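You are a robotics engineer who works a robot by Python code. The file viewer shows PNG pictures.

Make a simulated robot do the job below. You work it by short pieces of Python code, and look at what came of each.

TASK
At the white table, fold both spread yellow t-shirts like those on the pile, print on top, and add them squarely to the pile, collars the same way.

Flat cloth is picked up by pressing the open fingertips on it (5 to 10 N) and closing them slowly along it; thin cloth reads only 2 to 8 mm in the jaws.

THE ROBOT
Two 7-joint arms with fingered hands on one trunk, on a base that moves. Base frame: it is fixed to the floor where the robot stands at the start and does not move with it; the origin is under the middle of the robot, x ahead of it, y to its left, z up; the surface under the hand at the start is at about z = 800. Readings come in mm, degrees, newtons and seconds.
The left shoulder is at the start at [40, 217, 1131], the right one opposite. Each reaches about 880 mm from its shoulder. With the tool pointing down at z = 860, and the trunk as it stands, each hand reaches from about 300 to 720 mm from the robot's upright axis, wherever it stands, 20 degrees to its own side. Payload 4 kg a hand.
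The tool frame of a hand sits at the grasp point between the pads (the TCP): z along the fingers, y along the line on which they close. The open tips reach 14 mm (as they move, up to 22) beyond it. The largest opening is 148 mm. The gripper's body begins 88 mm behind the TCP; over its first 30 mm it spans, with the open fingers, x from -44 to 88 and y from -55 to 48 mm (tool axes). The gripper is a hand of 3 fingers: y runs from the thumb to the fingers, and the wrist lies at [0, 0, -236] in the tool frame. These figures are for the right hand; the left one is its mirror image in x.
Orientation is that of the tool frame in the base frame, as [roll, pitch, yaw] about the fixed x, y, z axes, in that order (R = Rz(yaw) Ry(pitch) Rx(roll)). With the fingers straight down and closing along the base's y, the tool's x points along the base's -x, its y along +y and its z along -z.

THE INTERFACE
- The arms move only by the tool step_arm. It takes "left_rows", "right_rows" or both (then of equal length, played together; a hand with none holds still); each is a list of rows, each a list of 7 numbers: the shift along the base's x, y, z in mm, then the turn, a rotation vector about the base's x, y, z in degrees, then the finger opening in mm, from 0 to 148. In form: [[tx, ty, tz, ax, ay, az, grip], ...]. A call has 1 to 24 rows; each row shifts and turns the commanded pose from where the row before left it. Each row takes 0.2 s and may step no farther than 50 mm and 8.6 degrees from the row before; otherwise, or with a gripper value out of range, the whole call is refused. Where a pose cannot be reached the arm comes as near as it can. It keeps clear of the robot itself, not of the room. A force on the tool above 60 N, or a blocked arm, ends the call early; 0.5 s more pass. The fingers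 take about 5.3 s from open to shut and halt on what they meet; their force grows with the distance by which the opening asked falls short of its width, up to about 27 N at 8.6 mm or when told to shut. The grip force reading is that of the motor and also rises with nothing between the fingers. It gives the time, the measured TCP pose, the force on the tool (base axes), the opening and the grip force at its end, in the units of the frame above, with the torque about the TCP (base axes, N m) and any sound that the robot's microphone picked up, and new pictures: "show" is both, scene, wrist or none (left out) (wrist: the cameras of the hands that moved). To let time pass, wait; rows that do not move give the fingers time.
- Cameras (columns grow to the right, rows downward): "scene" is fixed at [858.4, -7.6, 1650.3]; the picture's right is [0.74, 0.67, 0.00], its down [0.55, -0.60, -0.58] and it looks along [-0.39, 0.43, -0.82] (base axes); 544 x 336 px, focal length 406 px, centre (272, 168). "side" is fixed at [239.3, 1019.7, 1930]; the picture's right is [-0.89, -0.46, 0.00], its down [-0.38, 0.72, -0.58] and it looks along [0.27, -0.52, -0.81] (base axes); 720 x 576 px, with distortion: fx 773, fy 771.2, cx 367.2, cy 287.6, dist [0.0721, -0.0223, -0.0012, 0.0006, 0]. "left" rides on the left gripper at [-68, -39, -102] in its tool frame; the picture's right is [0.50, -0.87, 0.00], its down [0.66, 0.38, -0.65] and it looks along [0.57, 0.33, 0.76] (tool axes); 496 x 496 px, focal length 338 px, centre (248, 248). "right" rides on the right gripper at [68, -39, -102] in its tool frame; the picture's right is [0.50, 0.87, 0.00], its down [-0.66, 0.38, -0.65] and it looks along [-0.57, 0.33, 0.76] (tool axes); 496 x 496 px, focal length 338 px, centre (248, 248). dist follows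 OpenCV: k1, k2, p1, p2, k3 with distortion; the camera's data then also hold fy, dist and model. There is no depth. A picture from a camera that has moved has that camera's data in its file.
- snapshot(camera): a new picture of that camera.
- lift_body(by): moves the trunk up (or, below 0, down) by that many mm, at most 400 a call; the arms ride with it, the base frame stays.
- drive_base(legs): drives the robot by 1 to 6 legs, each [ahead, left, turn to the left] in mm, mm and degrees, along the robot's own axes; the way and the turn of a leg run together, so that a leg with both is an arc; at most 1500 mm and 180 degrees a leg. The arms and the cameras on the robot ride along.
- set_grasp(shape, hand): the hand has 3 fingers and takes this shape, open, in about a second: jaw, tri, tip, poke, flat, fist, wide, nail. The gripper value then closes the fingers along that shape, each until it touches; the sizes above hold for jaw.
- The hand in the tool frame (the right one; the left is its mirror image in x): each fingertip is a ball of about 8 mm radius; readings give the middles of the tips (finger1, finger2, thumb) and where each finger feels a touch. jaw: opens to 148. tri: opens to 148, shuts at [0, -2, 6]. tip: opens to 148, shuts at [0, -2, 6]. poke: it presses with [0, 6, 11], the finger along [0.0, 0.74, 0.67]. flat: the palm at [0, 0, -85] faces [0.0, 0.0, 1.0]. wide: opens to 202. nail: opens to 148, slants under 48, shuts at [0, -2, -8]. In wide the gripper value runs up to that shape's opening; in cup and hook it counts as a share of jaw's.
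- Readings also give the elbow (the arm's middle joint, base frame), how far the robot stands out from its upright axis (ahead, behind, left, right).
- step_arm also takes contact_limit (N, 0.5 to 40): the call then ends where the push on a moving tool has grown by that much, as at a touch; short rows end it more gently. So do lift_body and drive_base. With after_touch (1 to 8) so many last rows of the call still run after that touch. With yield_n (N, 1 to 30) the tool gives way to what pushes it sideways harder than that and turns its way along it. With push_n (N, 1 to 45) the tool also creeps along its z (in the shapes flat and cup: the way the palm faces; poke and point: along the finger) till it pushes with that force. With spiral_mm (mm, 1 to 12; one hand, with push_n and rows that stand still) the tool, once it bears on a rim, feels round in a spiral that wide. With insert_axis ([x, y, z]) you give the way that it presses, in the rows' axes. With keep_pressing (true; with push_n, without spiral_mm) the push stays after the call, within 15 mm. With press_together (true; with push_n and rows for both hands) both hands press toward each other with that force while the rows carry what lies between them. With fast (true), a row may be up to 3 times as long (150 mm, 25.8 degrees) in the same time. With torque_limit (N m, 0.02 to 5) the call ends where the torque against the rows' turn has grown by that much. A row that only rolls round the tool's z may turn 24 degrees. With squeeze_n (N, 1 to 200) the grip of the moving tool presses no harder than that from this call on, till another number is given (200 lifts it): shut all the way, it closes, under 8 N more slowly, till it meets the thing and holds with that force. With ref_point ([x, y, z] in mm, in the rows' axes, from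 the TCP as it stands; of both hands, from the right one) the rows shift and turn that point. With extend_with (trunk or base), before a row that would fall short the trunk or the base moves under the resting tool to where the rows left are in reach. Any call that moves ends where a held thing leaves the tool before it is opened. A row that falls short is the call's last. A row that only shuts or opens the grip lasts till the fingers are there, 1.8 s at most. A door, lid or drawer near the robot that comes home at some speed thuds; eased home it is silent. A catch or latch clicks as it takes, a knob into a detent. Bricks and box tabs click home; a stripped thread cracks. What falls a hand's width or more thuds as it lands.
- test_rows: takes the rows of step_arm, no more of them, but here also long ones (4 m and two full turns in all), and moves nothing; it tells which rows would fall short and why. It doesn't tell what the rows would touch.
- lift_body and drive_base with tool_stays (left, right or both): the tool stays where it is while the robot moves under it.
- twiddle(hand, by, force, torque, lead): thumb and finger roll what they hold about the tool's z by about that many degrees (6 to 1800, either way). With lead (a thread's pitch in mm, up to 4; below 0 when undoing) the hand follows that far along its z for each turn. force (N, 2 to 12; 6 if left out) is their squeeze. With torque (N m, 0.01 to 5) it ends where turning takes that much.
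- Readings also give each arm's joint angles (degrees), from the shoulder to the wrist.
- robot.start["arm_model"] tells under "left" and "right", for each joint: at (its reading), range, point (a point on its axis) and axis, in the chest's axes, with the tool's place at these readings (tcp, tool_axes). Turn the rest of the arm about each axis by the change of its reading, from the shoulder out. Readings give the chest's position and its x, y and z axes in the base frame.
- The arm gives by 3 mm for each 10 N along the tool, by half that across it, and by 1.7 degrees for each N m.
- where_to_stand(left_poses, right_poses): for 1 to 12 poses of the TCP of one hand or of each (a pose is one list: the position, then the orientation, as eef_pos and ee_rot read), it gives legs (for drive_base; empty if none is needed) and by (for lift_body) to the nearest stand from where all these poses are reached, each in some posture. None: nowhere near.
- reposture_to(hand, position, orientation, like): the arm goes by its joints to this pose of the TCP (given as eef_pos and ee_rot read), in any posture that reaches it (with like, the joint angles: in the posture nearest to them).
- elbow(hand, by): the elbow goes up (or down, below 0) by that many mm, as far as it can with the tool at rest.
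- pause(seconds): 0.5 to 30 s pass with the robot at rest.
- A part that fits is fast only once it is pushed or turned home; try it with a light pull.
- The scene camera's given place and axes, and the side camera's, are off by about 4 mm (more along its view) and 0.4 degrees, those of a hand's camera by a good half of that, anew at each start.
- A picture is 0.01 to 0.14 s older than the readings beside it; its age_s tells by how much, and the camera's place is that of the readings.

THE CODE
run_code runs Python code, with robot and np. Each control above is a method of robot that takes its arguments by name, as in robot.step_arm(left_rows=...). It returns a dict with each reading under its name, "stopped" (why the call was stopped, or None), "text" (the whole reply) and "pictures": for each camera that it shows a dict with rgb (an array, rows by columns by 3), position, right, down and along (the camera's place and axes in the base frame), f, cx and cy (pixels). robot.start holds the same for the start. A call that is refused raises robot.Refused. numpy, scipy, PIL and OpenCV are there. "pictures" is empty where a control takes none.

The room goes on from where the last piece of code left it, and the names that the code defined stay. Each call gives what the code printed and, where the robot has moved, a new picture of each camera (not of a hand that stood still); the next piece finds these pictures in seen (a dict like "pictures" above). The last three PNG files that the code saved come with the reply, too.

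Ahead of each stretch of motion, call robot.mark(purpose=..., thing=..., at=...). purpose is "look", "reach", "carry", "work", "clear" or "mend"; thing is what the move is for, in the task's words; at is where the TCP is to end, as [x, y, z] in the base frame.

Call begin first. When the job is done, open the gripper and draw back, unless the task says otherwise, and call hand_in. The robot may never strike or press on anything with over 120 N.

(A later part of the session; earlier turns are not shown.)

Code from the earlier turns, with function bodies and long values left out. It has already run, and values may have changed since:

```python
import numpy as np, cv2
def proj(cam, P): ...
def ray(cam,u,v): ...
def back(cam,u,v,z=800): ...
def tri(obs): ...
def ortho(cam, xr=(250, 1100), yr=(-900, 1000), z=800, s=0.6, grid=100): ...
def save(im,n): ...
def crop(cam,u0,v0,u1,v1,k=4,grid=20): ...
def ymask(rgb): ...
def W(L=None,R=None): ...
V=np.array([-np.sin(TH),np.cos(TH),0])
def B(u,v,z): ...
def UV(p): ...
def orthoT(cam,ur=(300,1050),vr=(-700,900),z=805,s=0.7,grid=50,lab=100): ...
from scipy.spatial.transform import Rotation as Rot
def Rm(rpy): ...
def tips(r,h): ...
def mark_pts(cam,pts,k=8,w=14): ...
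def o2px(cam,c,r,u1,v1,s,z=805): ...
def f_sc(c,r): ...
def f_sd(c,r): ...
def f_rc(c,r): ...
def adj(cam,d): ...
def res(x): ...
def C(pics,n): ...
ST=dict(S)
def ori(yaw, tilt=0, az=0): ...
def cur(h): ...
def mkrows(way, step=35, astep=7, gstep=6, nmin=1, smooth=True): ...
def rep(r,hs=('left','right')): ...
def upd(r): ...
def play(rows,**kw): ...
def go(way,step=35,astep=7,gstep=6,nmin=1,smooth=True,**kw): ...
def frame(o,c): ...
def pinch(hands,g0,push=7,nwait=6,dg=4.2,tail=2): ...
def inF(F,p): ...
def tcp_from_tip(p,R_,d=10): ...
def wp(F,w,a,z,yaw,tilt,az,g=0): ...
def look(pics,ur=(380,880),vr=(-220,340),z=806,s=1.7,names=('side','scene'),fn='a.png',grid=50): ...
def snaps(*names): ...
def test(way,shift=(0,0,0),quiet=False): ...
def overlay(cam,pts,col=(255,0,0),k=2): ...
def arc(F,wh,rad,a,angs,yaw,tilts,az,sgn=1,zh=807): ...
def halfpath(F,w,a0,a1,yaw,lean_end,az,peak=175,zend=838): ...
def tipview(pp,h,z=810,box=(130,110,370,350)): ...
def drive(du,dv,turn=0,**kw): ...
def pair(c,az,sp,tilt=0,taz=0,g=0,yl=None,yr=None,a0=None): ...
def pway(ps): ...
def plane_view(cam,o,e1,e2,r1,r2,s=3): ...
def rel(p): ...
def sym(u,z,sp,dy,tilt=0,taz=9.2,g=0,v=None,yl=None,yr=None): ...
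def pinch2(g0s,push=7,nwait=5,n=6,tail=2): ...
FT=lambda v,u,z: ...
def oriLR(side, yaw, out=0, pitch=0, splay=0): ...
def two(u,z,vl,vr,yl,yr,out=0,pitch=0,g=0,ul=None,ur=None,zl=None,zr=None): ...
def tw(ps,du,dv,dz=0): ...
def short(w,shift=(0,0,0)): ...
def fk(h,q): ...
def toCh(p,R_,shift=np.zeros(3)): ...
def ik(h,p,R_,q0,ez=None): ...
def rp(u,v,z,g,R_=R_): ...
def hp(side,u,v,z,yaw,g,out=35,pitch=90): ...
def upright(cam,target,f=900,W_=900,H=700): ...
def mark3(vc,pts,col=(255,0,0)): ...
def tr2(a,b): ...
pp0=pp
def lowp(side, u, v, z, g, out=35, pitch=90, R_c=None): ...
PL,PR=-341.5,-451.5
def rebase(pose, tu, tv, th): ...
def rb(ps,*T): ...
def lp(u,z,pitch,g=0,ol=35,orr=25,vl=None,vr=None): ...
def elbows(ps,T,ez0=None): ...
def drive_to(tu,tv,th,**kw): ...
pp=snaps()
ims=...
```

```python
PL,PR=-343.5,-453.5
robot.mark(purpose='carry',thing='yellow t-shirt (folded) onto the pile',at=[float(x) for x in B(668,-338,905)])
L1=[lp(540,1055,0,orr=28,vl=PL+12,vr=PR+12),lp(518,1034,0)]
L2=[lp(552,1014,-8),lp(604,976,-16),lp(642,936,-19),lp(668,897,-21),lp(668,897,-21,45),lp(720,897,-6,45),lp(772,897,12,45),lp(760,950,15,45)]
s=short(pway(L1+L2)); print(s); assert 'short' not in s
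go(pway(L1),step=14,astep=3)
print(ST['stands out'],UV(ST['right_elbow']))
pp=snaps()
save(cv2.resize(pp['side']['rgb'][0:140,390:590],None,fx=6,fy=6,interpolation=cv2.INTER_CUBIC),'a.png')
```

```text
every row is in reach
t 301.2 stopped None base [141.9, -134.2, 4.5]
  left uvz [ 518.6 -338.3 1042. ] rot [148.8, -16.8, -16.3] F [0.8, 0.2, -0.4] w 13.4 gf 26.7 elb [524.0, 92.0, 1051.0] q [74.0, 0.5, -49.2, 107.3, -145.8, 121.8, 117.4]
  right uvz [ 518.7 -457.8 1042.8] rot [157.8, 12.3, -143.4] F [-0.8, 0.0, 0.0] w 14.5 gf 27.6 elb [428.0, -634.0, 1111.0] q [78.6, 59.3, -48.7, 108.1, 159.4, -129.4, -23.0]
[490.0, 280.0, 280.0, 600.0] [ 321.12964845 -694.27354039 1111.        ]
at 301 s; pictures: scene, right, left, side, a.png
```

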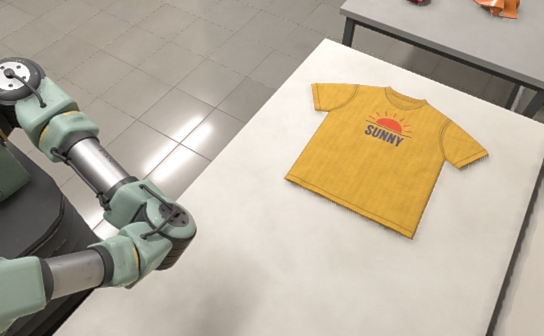

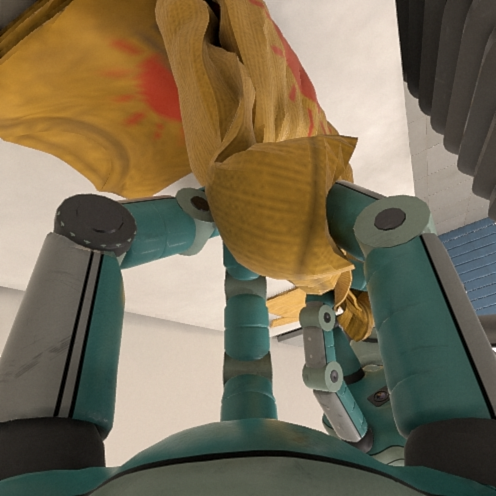

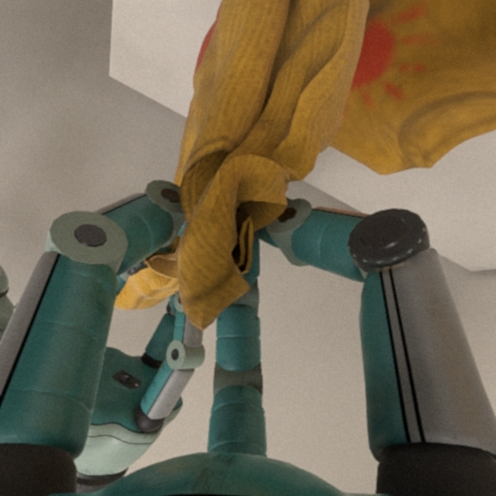

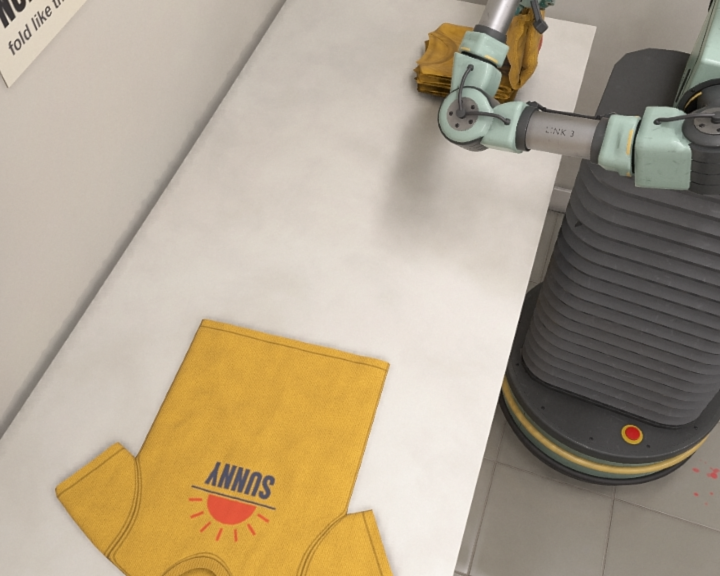

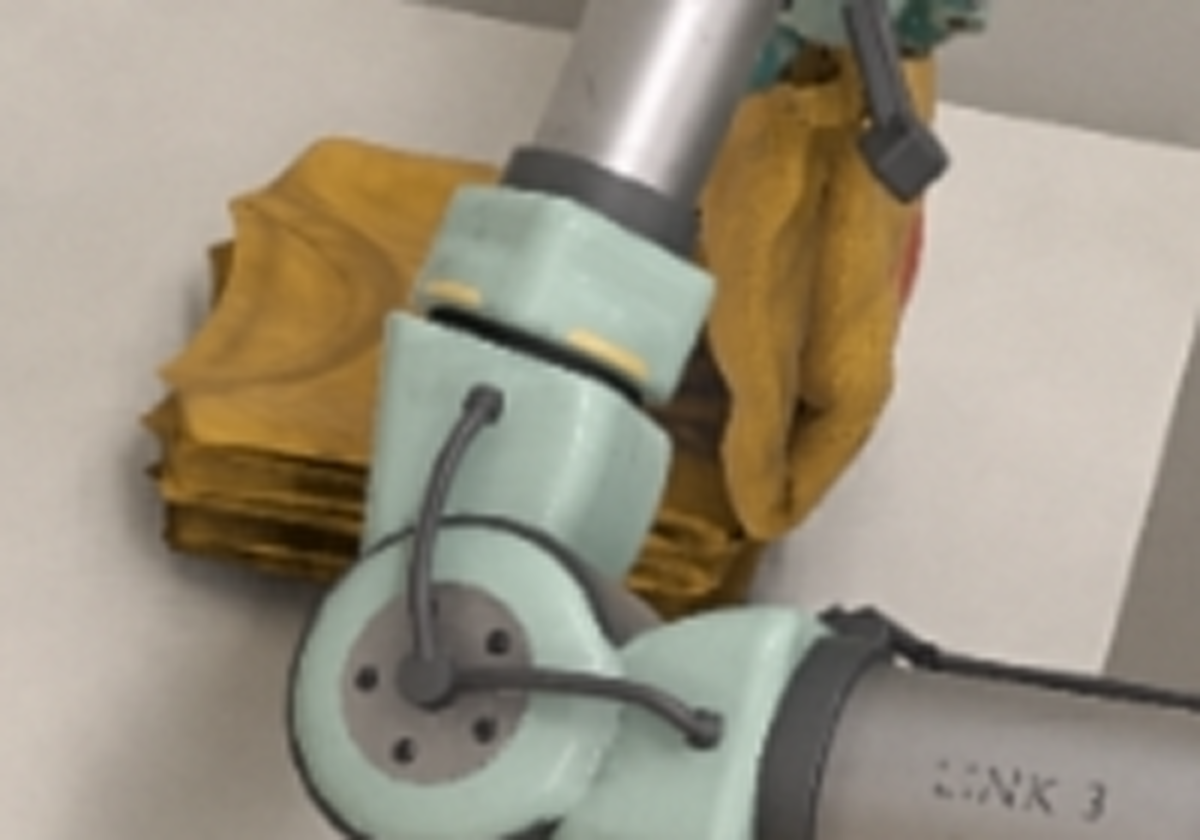

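```python
cs=C(pp,'side')
def atv(cam,px,v):
    d=ray(cam,*px); t=(v-UV(cam['position'])[1])/(d@V); return UV(cam['position']+t*d).round(0)
for name,p in (('nose',(770,540)),('print side',(890,380)),('far side',(722,440)),('far top',(705,220))):
    print(name,[atv(cs,np.array(p)/6+[390,0],v) for v in (-312,-325)])
```

```text
nose [array([ 496., -312.,  862.]), array([ 497., -325.,  852.])]
print side [array([ 469., -312.,  935.]), array([ 470., -325.,  925.])]
far side [array([ 519., -312.,  899.]), array([ 520., -325.,  888.])]
far top [array([ 537., -312.,  981.]), array([ 539., -325.,  971.])]
at 301 s; pictures: none, as the robot has not moved
```

```python
L=[lp(535,1034,0),lp(562,1014,-7),lp(608,977,-15),lp(642,938,-19),lp(664,903,-21)]
s=short(pway(L)); print(s); assert 'short' not in s
go(pway(L),step=14,astep=3)
pp=snaps()
save(cv2.resize(pp['side']['rgb'][0:140,390:590],None,fx=6,fy=6,interpolation=cv2.INTER_CUBIC),'a.png')
vL=upright(C(pp,'left'),B(640,-380,880),f=450); vR=upright(C(pp,'right'),B(640,-420,880),f=450)
save(np.hstack([vL['rgb'],vR['rgb']]),'b.png')
```

```text
every row is in reach
t 306.5 stopped None base [141.9, -134.2, 4.5]
  left uvz [ 667.3 -337.3  910.5] rot [139.9, 2.3, -15.1] F [0.1, 0.1, 0.6] w 13.4 gf 27.7 elb [520.0, 62.0, 1037.0] q [71.7, -4.0, -49.8, 49.6, -130.5, 110.5, 81.8]
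  right uvz [ 667.6 -457.5  911.8] rot [148.7, -6.6, -143.7] F [-0.3, 0.7, 1.7] w 14.5 gf 26.5 elb [542.0, -473.0, 1097.0] q [82.0, 28.8, -68.8, 41.8, 158.7, -144.9, -44.8]
at 307 s; pictures: scene, right, left, side, a.png, b.png
```

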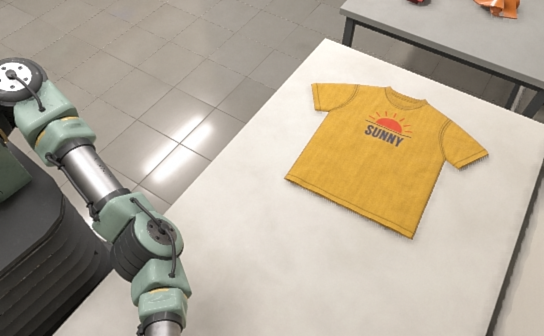

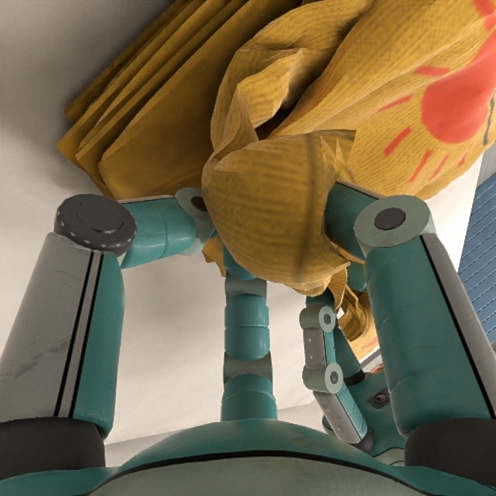

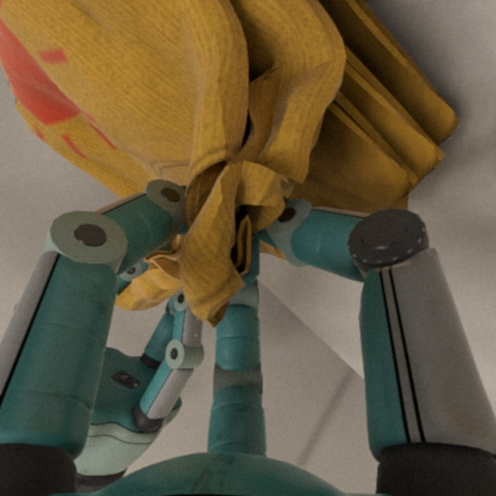

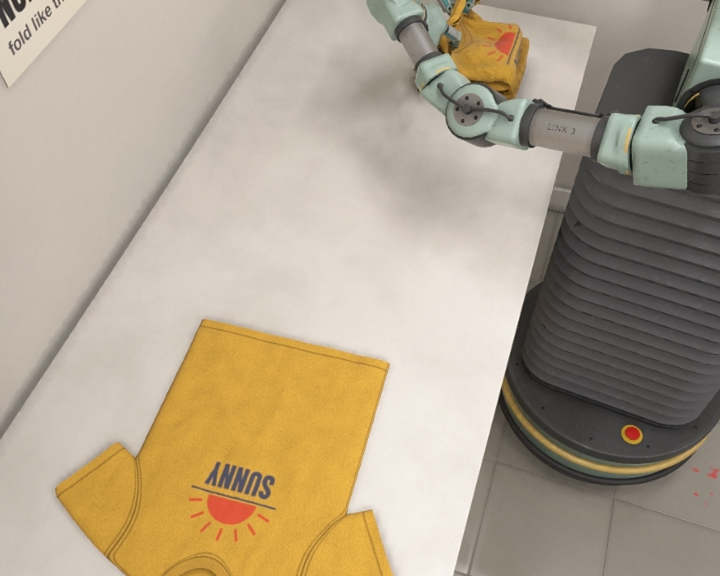

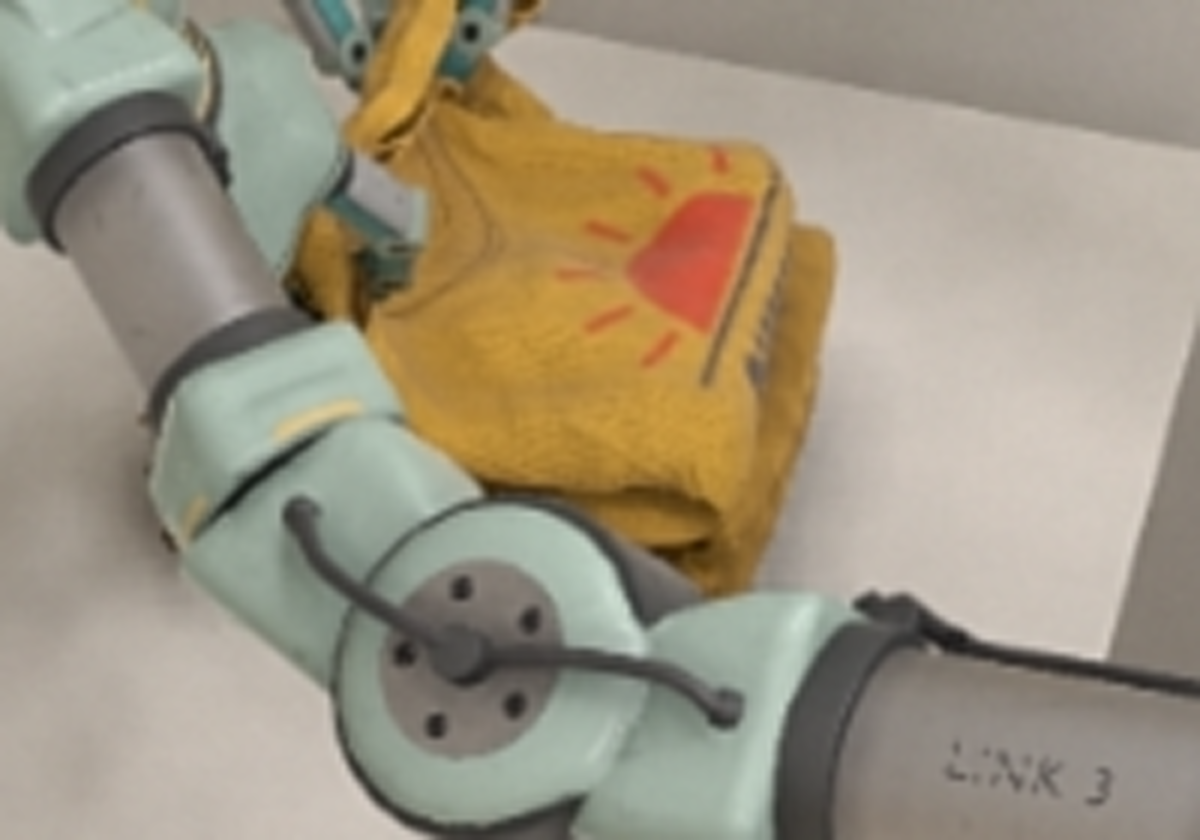

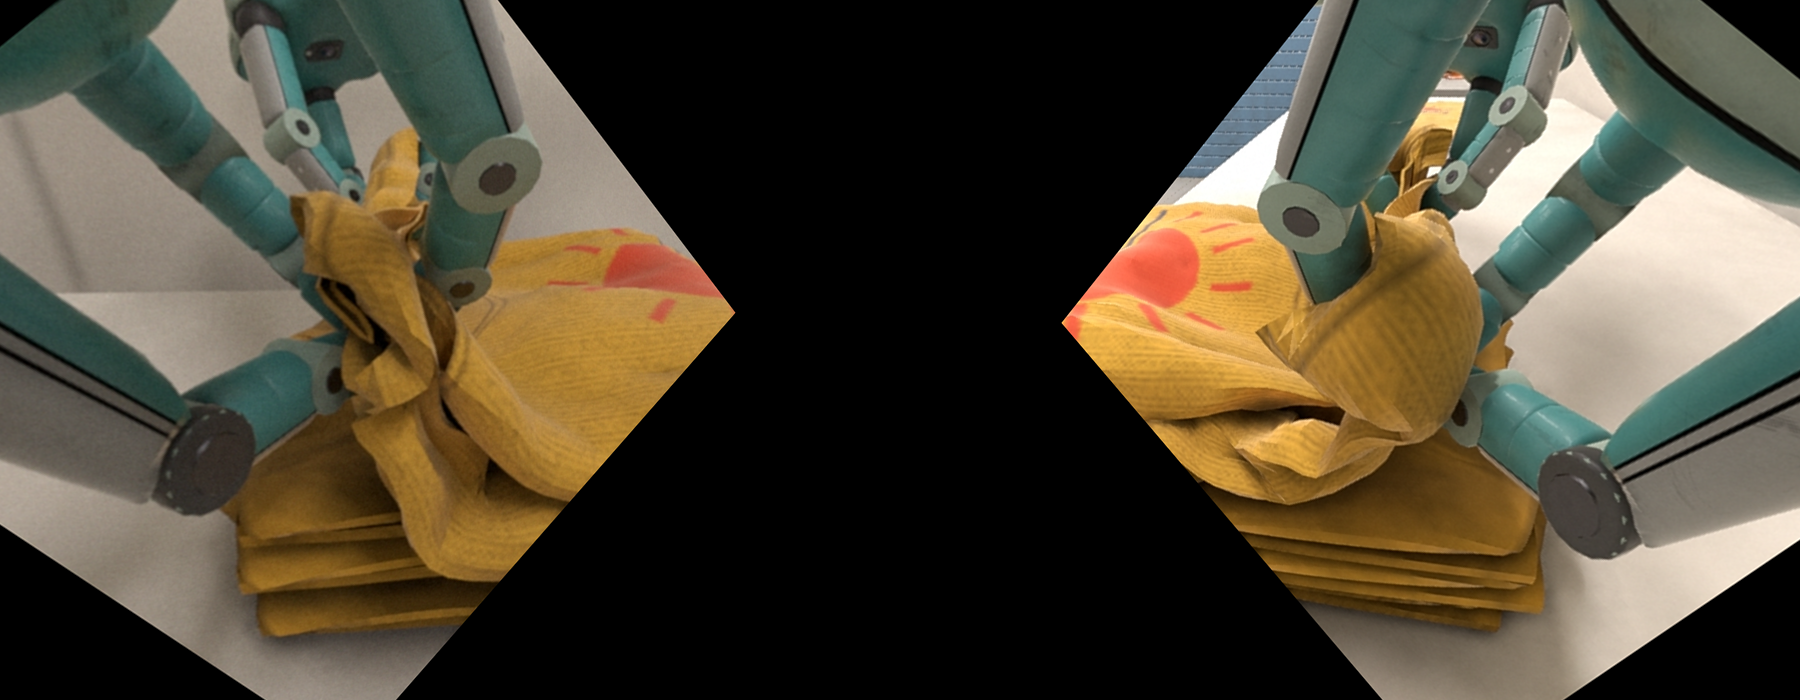

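```python
cs=C(pp,'side')
def sp(x,y): return (x/6+390,y/6)
for name,o in (('sun top',[(cs,*sp(627,270)),(vL,606,266),(vR,300,268)]),('ray left1',[(cs,*sp(588,330)),(vL,653,320)]),('ray right1',[(cs,*sp(588,228)),(vR,345,290)]),('ray mid',[(cs,*sp(557,275)),(vL,549,283),(vR,350,240)])):
    X,e=tri(o); print(name,UV(X).round(0),np.round(e,1))
ims=[orthoT(cs,(470,770),(-530,-270),z=z,s=2.6,grid=25,lab=50) for z in (880,905)]
save(np.hstack(ims),'a.png')
```

```text
sun top [ 572. -395.  902.] [7.  7.4 0.8]
ray left1 [ 574. -352.  903.] [2.2 2.2]
ray right1 [ 591. -406.  898.] [4.1 4.1]
ray mid [ 595. -379.  905.] [6.7 8.5 4.8]
at 307 s; pictures: a.png
```

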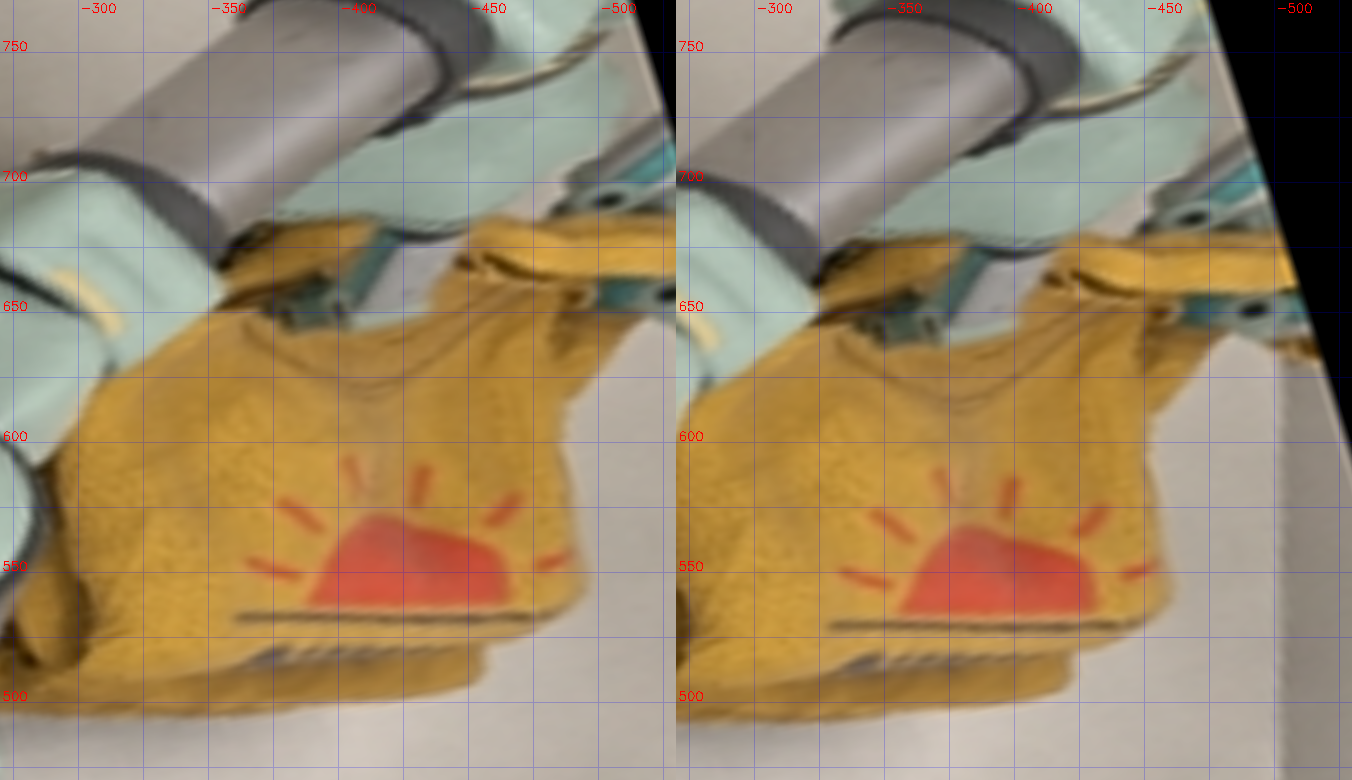

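```python
robot.mark(purpose='mend',thing='yellow t-shirt (folded) on the pile',at=[float(x) for x in B(622,-338,910)])
PL,PR=-344.5,-454.5
La=[lp(642,940,-17),lp(604,988,-10),lp(555,1026,-3),lp(512,1040,0),lp(486,1026,0),lp(485,994,0)]
Lb=[lp(512,994,-4),lp(552,978,-11),lp(592,945,-18),lp(620,904,-24)]
s=short(pway(La+Lb)); print(s,elbows(La+Lb,(119,-155,-4.7))); assert 'short' not in s
go(pway(La),step=16,astep=3)
print(ST['stands out'],UV(ST['right_elbow']))
pp=snaps()
save(cv2.resize(pp['side']['rgb'][0:140,390:590],None,fx=6,fy=6,interpolation=cv2.INTER_CUBIC),'a.png')
```

```text
every row is in reach [-599, -646, -682, -703, -714, -717, -702, -676, -639, -597]
t 310.9 stopped None base [141.9, -134.2, 4.5]
  left uvz [ 483.9 -339.2 1002.2] rot [148.8, -16.6, -16.3] F [0.6, 0.6, -0.4] w 13.4 gf 26.8 elb [517.0, 99.0, 1027.0] q [70.6, 1.9, -54.9, 115.2, -146.0, 116.8, 126.2]
  right uvz [ 483.6 -458.3 1003.1] rot [157.7, 12.0, -143.5] F [-0.7, 0.5, 0.2] w 14.5 gf 26.8 elb [388.0, -661.0, 1111.0] q [76.8, 67.2, -55.3, 117.2, 151.6, -115.0, -32.7]
[460.0, 280.0, 280.0, 620.0] [ 277.32740578 -714.53097204 1111.        ]
at 311 s; pictures: scene, right, left, side, a.png
```

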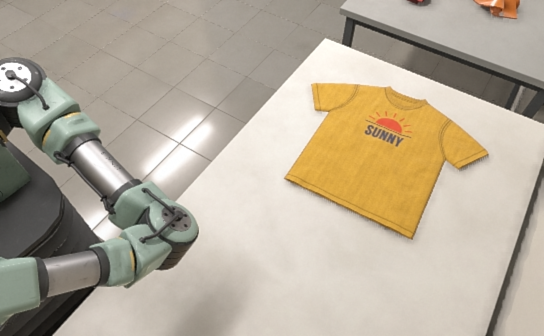

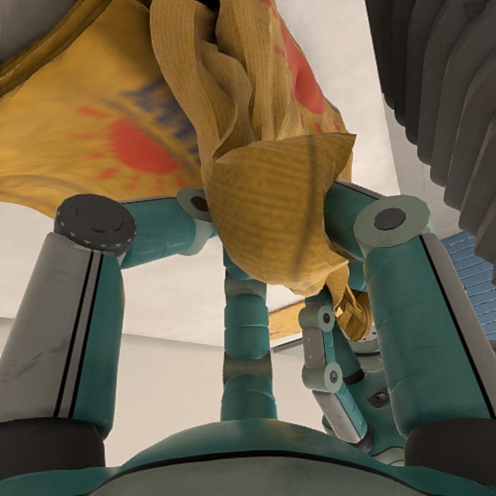

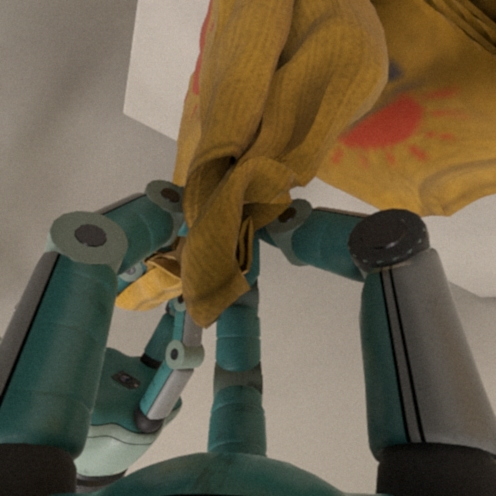

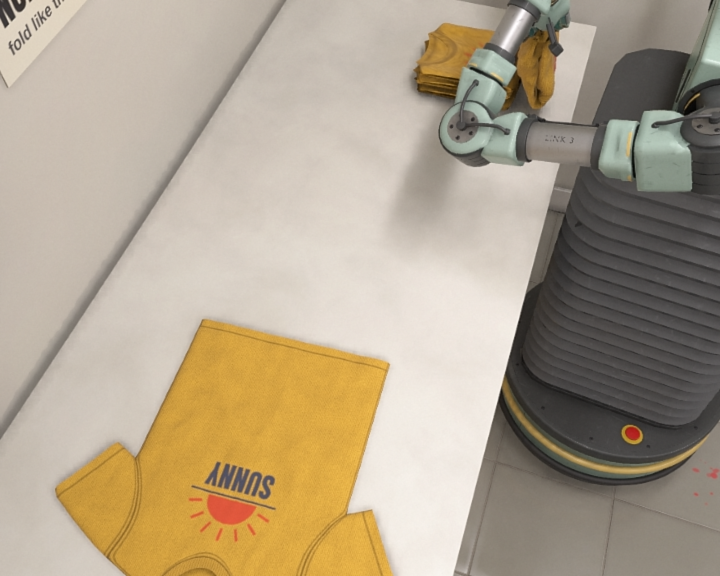

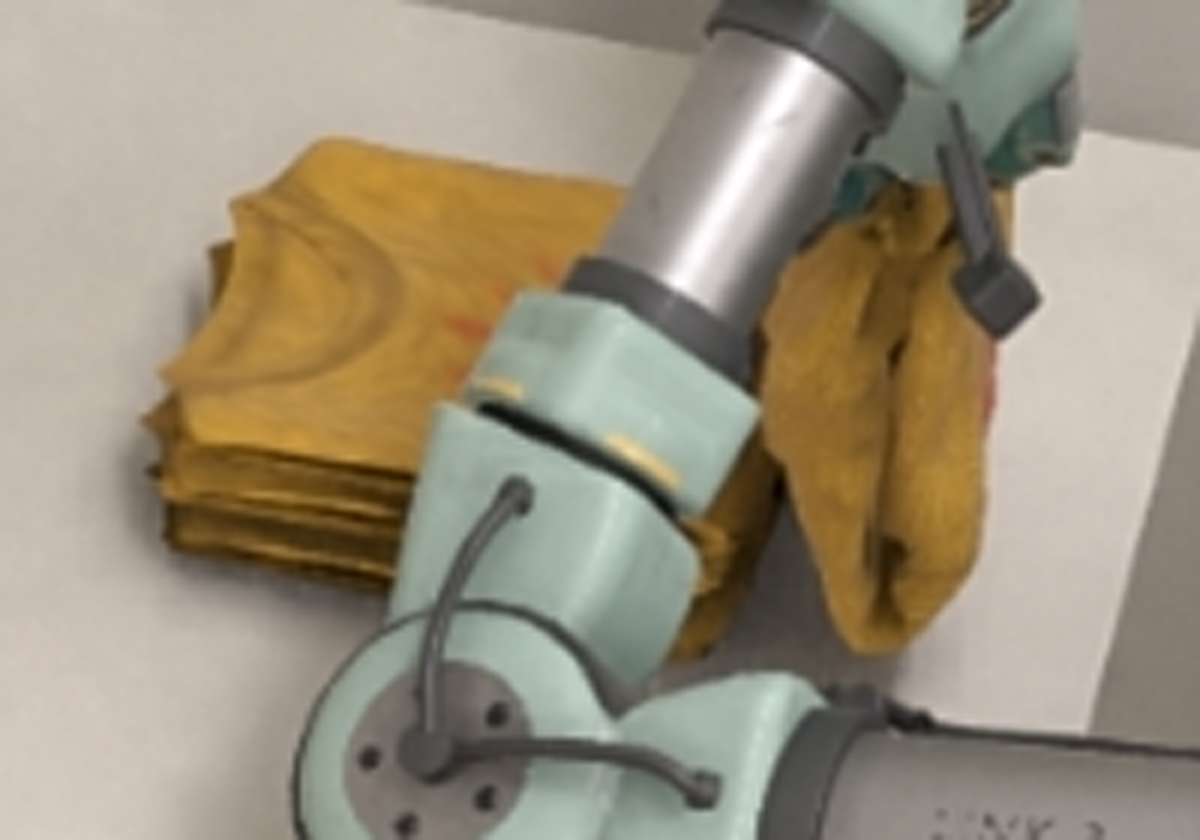

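```python
Lb=[lp(514,995,-4),lp(556,979,-11),lp(596,946,-18),lp(624,904,-24)]
assert test(pway(Lb),quiet=True)
go(pway(Lb),step=14,astep=3)
pp=snaps(); cs=C(pp,'side')
save(np.hstack([cv2.resize(pp['side']['rgb'][0:140,390:570],None,fx=5,fy=5,interpolation=cv2.INTER_CUBIC),orthoT(cs,(430,730),(-530,-250),z=895,s=700/300,grid=25,lab=50)[:700]]),'a.png')
vL=upright(C(pp,'left'),B(600,-380,880),f=450); vR=upright(C(pp,'right'),B(600,-420,880),f=450)
save(np.hstack([vL['rgb'],vR['rgb']]),'b.png')
```

```text
t 314.8 stopped None base [141.9, -134.2, 4.5]
  left uvz [ 627.9 -338.7  912.1] rot [138.8, 4.8, -15.2] F [0.0, 0.2, 0.6] w 13.4 gf 27.1 elb [515.0, 83.0, 1017.0] q [68.8, -0.5, -52.4, 62.2, -126.6, 109.4, 92.1]
  right uvz [ 627.6 -458.6  912.5] rot [147.1, -9.1, -143.5] F [-1.0, 0.4, 1.6] w 14.3 gf 27.6 elb [522.0, -517.0, 1091.0] q [80.9, 36.3, -72.8, 56.8, 163.8, -141.1, -38.9]
at 315 s; pictures: scene, right, left, side, a.png, b.png
```

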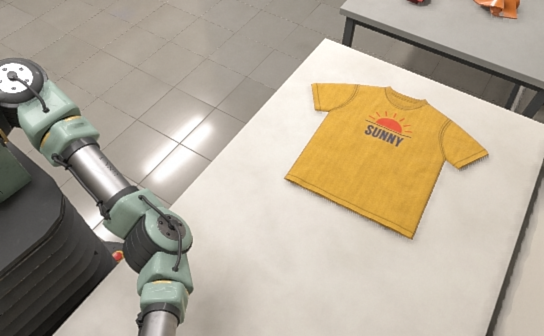

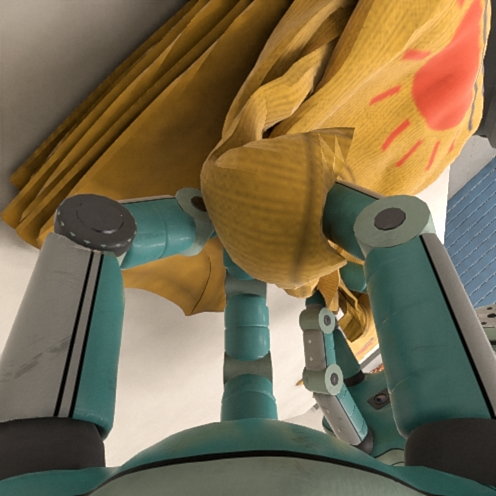

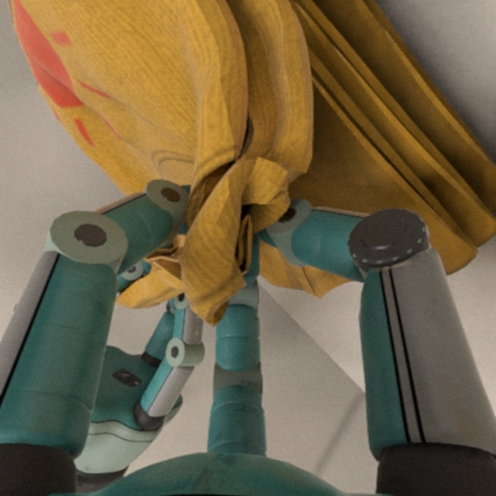

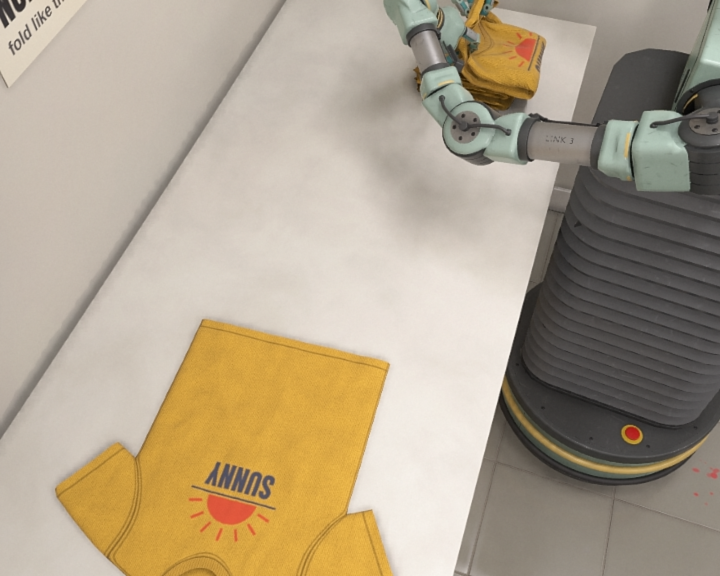

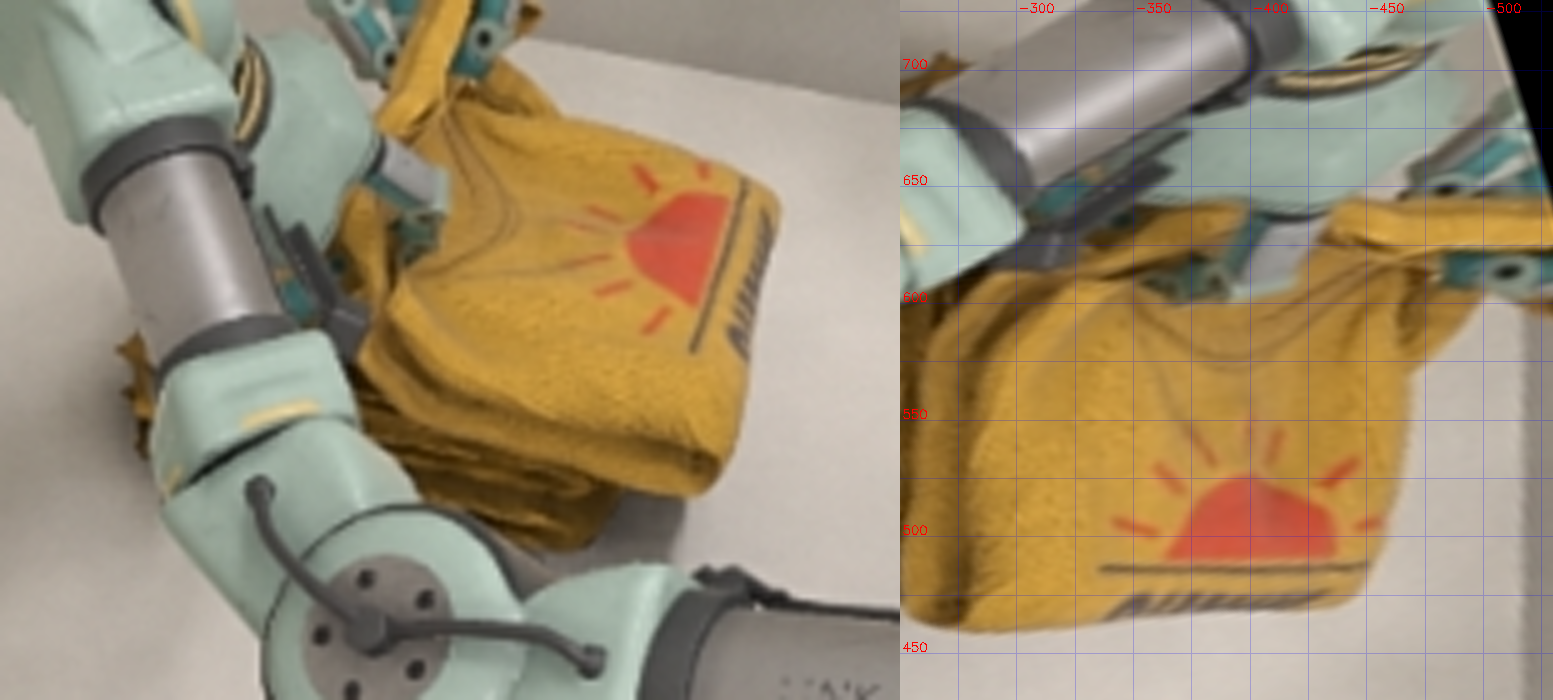

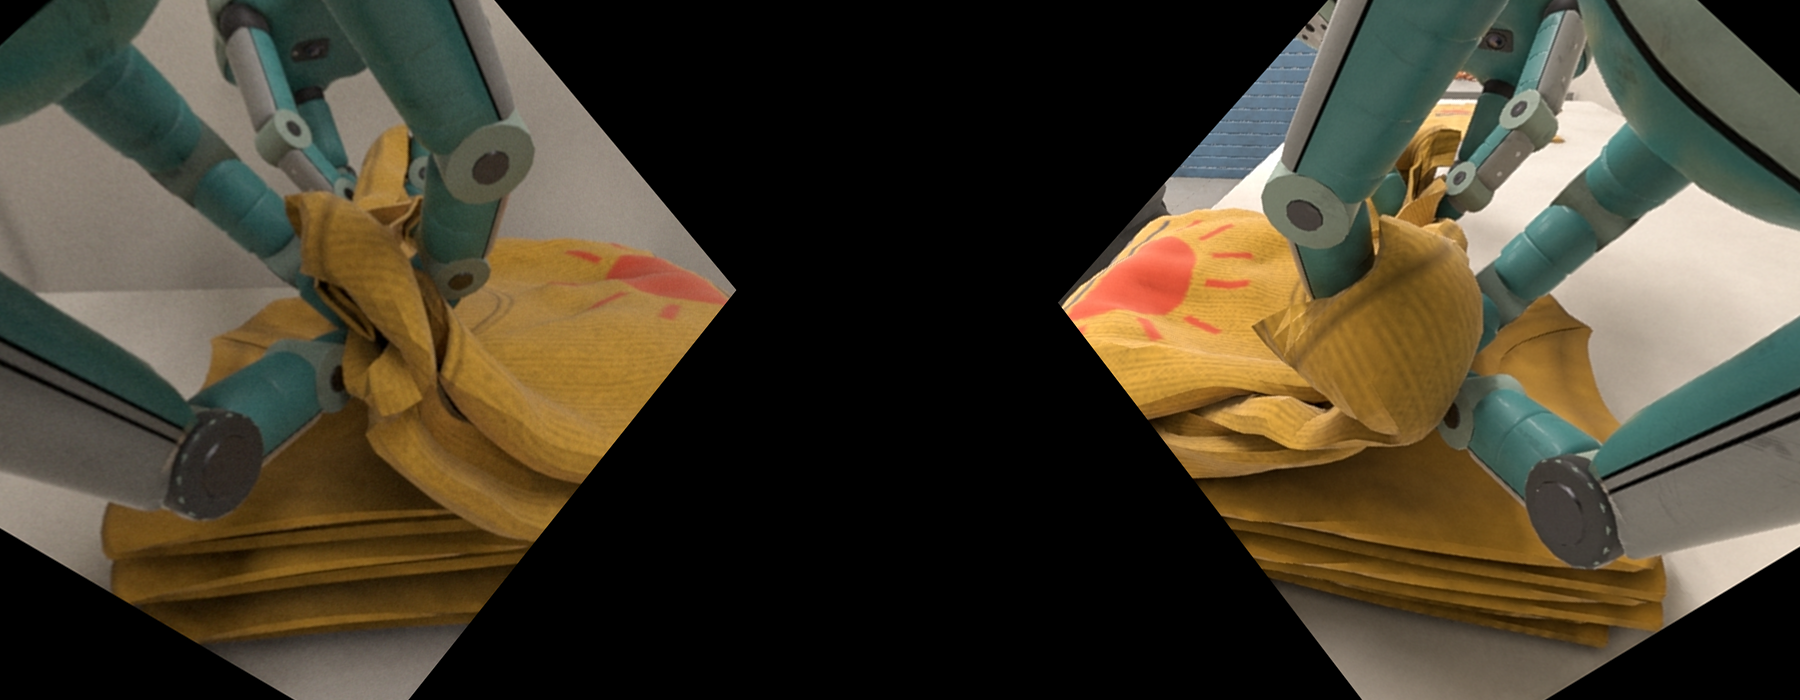

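```python
PL,PR=-350,-460
robot.mark(purpose='clear',thing='yellow t-shirt (folded) on the pile',at=[float(x) for x in B(690,-344,905)])
L=[lp(628,896,-24),lp(630,896,-23,42)]
assert test(pway(L+[lp(665,896,-8,44),lp(715,896,8,44)]),quiet=True)
go(pway(L),step=8,gstep=6,smooth=False)
def pileview(pp,u=620):
    cs=C(pp,'side')
    save(np.hstack([cv2.resize(pp['side']['rgb'][0:140,390:570],None,fx=5,fy=5,interpolation=cv2.INTER_CUBIC),orthoT(cs,(450,770),(-540,-250),z=890,s=701/320,grid=25,lab=50)[:700]]),'a.png')
    vL=upright(C(pp,'left'),B(u,-380,880),f=450); vR=upright(C(pp,'right'),B(u,-420,880),f=450)
    save(np.hstack([vL['rgb'],vR['rgb']]),'b.png'); return vL,vR
pp=snaps(); vL,vR=pileview(pp)
```

```text
t 317.2 stopped None base [141.9, -134.2, 4.5]
  left uvz [ 633.1 -344.8  902.6] rot [139.0, 4.2, -15.1] F [0.2, -0.4, 1.0] w 41.5 gf 0.1 elb [514.0, 76.0, 1016.0] q [68.6, -1.6, -52.8, 59.7, -126.8, 108.0, 90.7]
  right uvz [ 633.7 -464.7  904.4] rot [147.5, -8.6, -144.0] F [-0.6, 0.8, 0.8] w 41.0 gf 0.1 elb [523.0, -514.0, 1087.0] q [80.0, 35.8, -71.7, 54.5, 161.7, -140.9, -40.9]
at 317 s; pictures: scene, right, left, side, a.png, b.png
```

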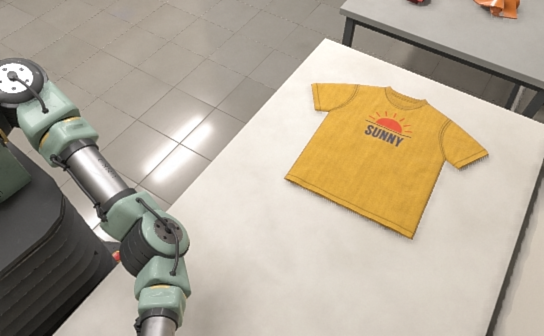

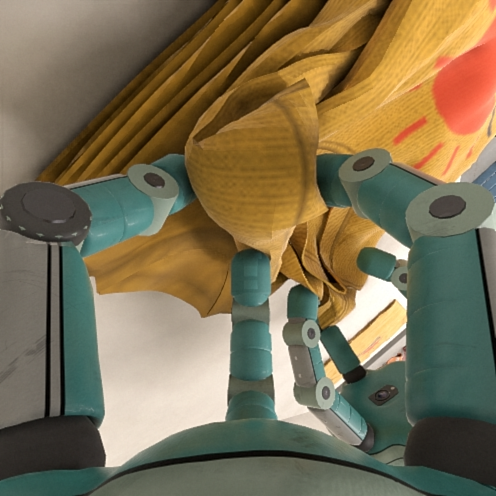

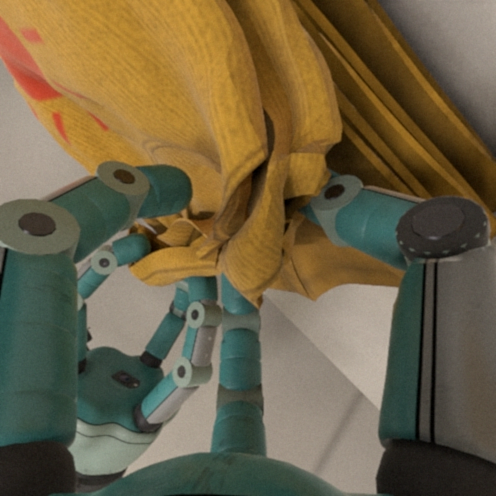

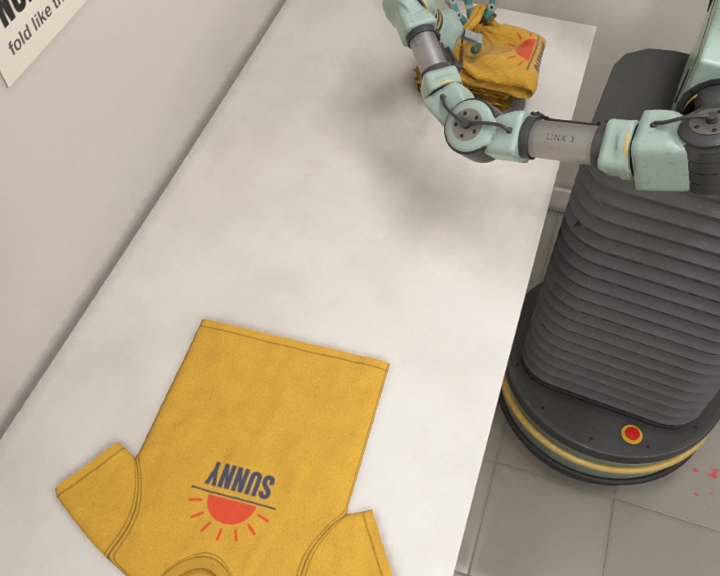

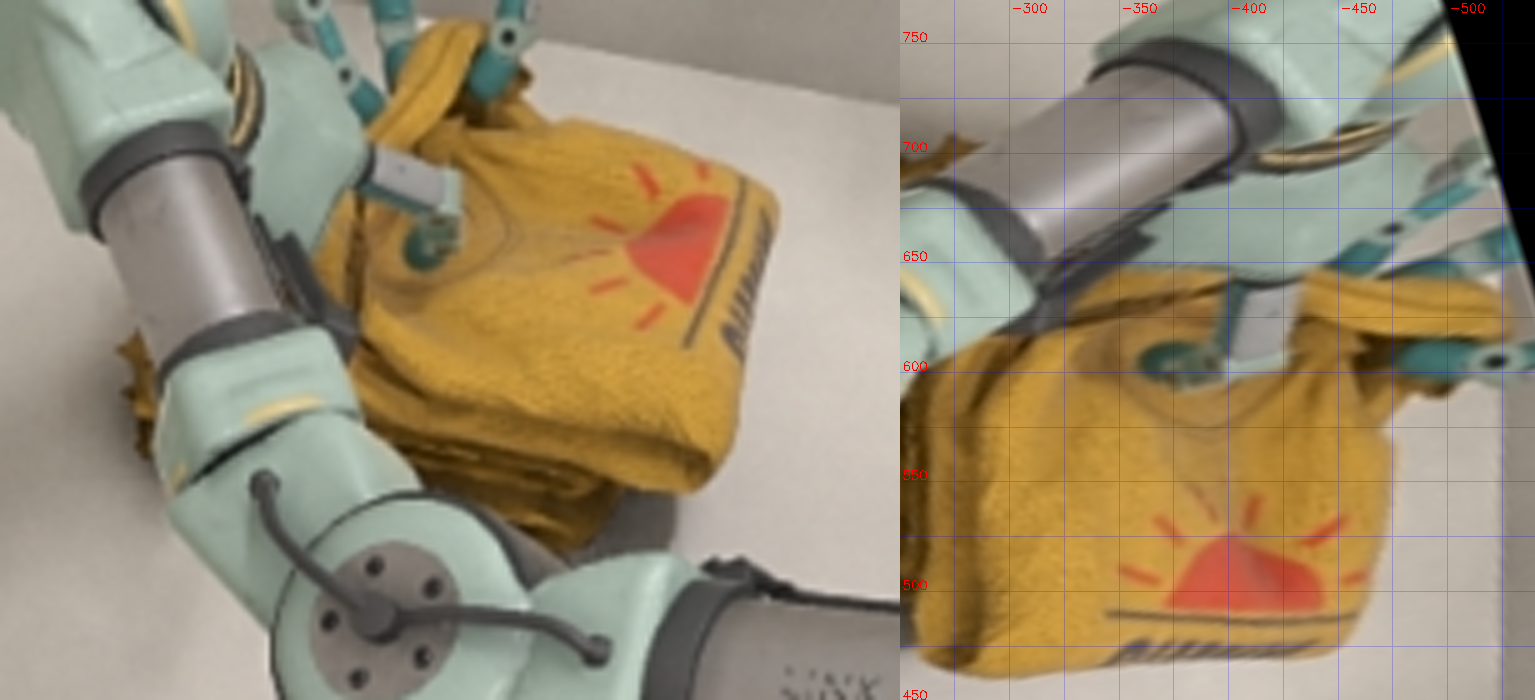

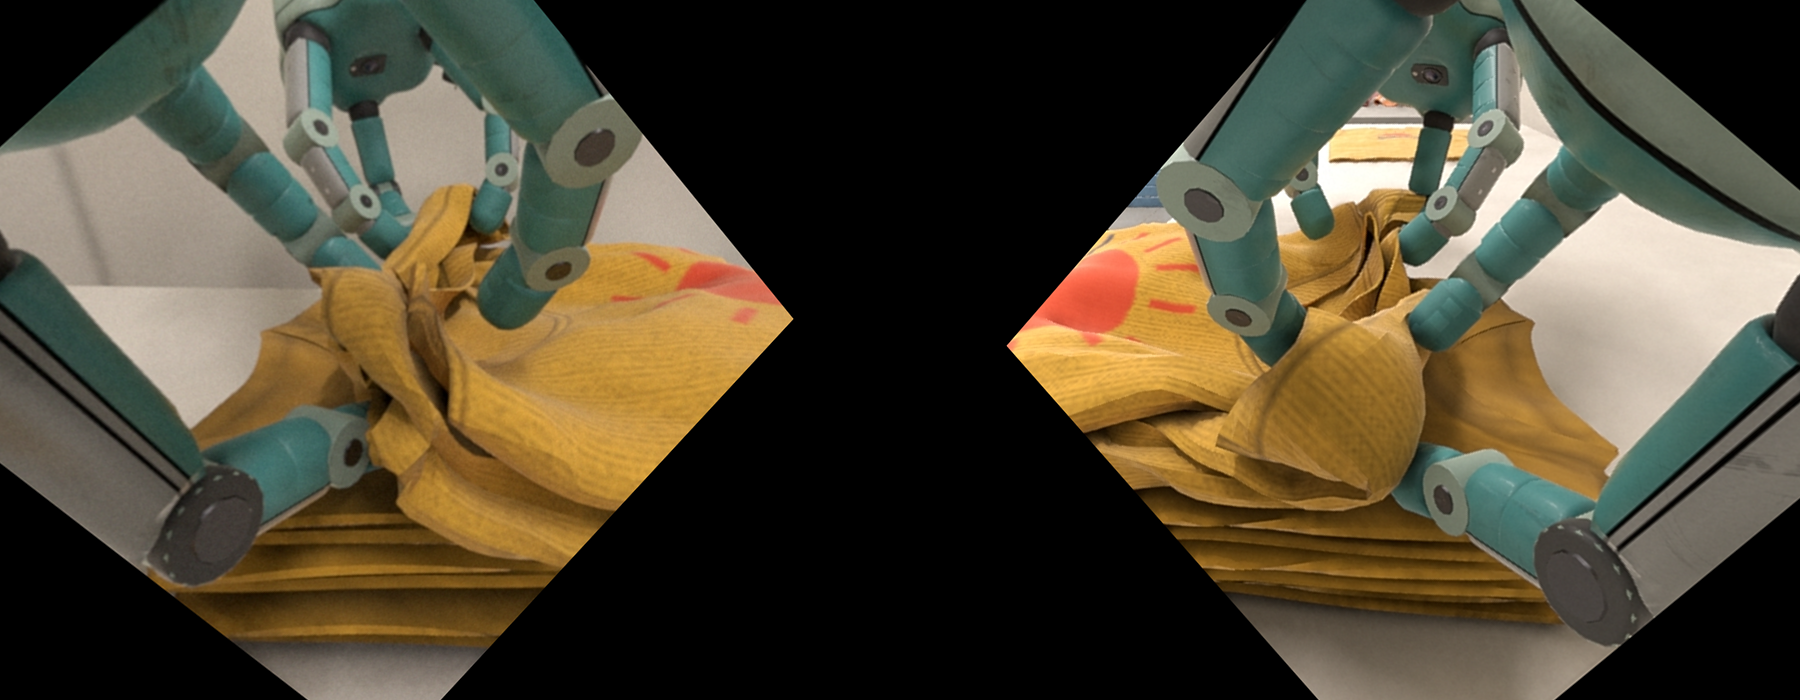

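```python
L=[lp(668,893,-9,42,30,22),lp(728,890,7,42,24,18),lp(738,915,10,38,20,16),lp(705,950,6,32,14,14)]
assert test(pway(L),quiet=True)
go(pway(L),step=16,astep=4)
pp=snaps(); vL,vR=pileview(pp,640)
a=orthoT(C(pp,'left'),(520,780),(-530,-270),z=882,s=3.2,grid=25,lab=25)
b=orthoT(C(pp,'right'),(520,780),(-530,-270),z=882,s=3.2,grid=25,lab=25)
save(np.hstack([a,b]),'c.png')
```

```text
t 320.5 stopped None base [141.9, -134.2, 4.5]
  left uvz [ 704.2 -347.5  959.3] rot [170.9, -12.1, -20.7] F [0.0, 0.8, -0.5] w 29.9 gf 0.0 elb [528.0, 25.0, 1129.0] q [87.6, -9.3, -69.6, 51.3, -139.0, 108.4, 87.5]
  right uvz [ 704.  -462.5  958.9] rot [170.8, 12.1, -140.9] F [-0.6, 0.3, -0.6] w 31.5 gf 0.1 elb [518.0, -525.0, 1091.0] q [79.0, 37.1, -56.1, 73.2, 127.4, -126.4, -48.1]
at 320 s; pictures: scene, right, left, side, a.png, b.png, c.png
```

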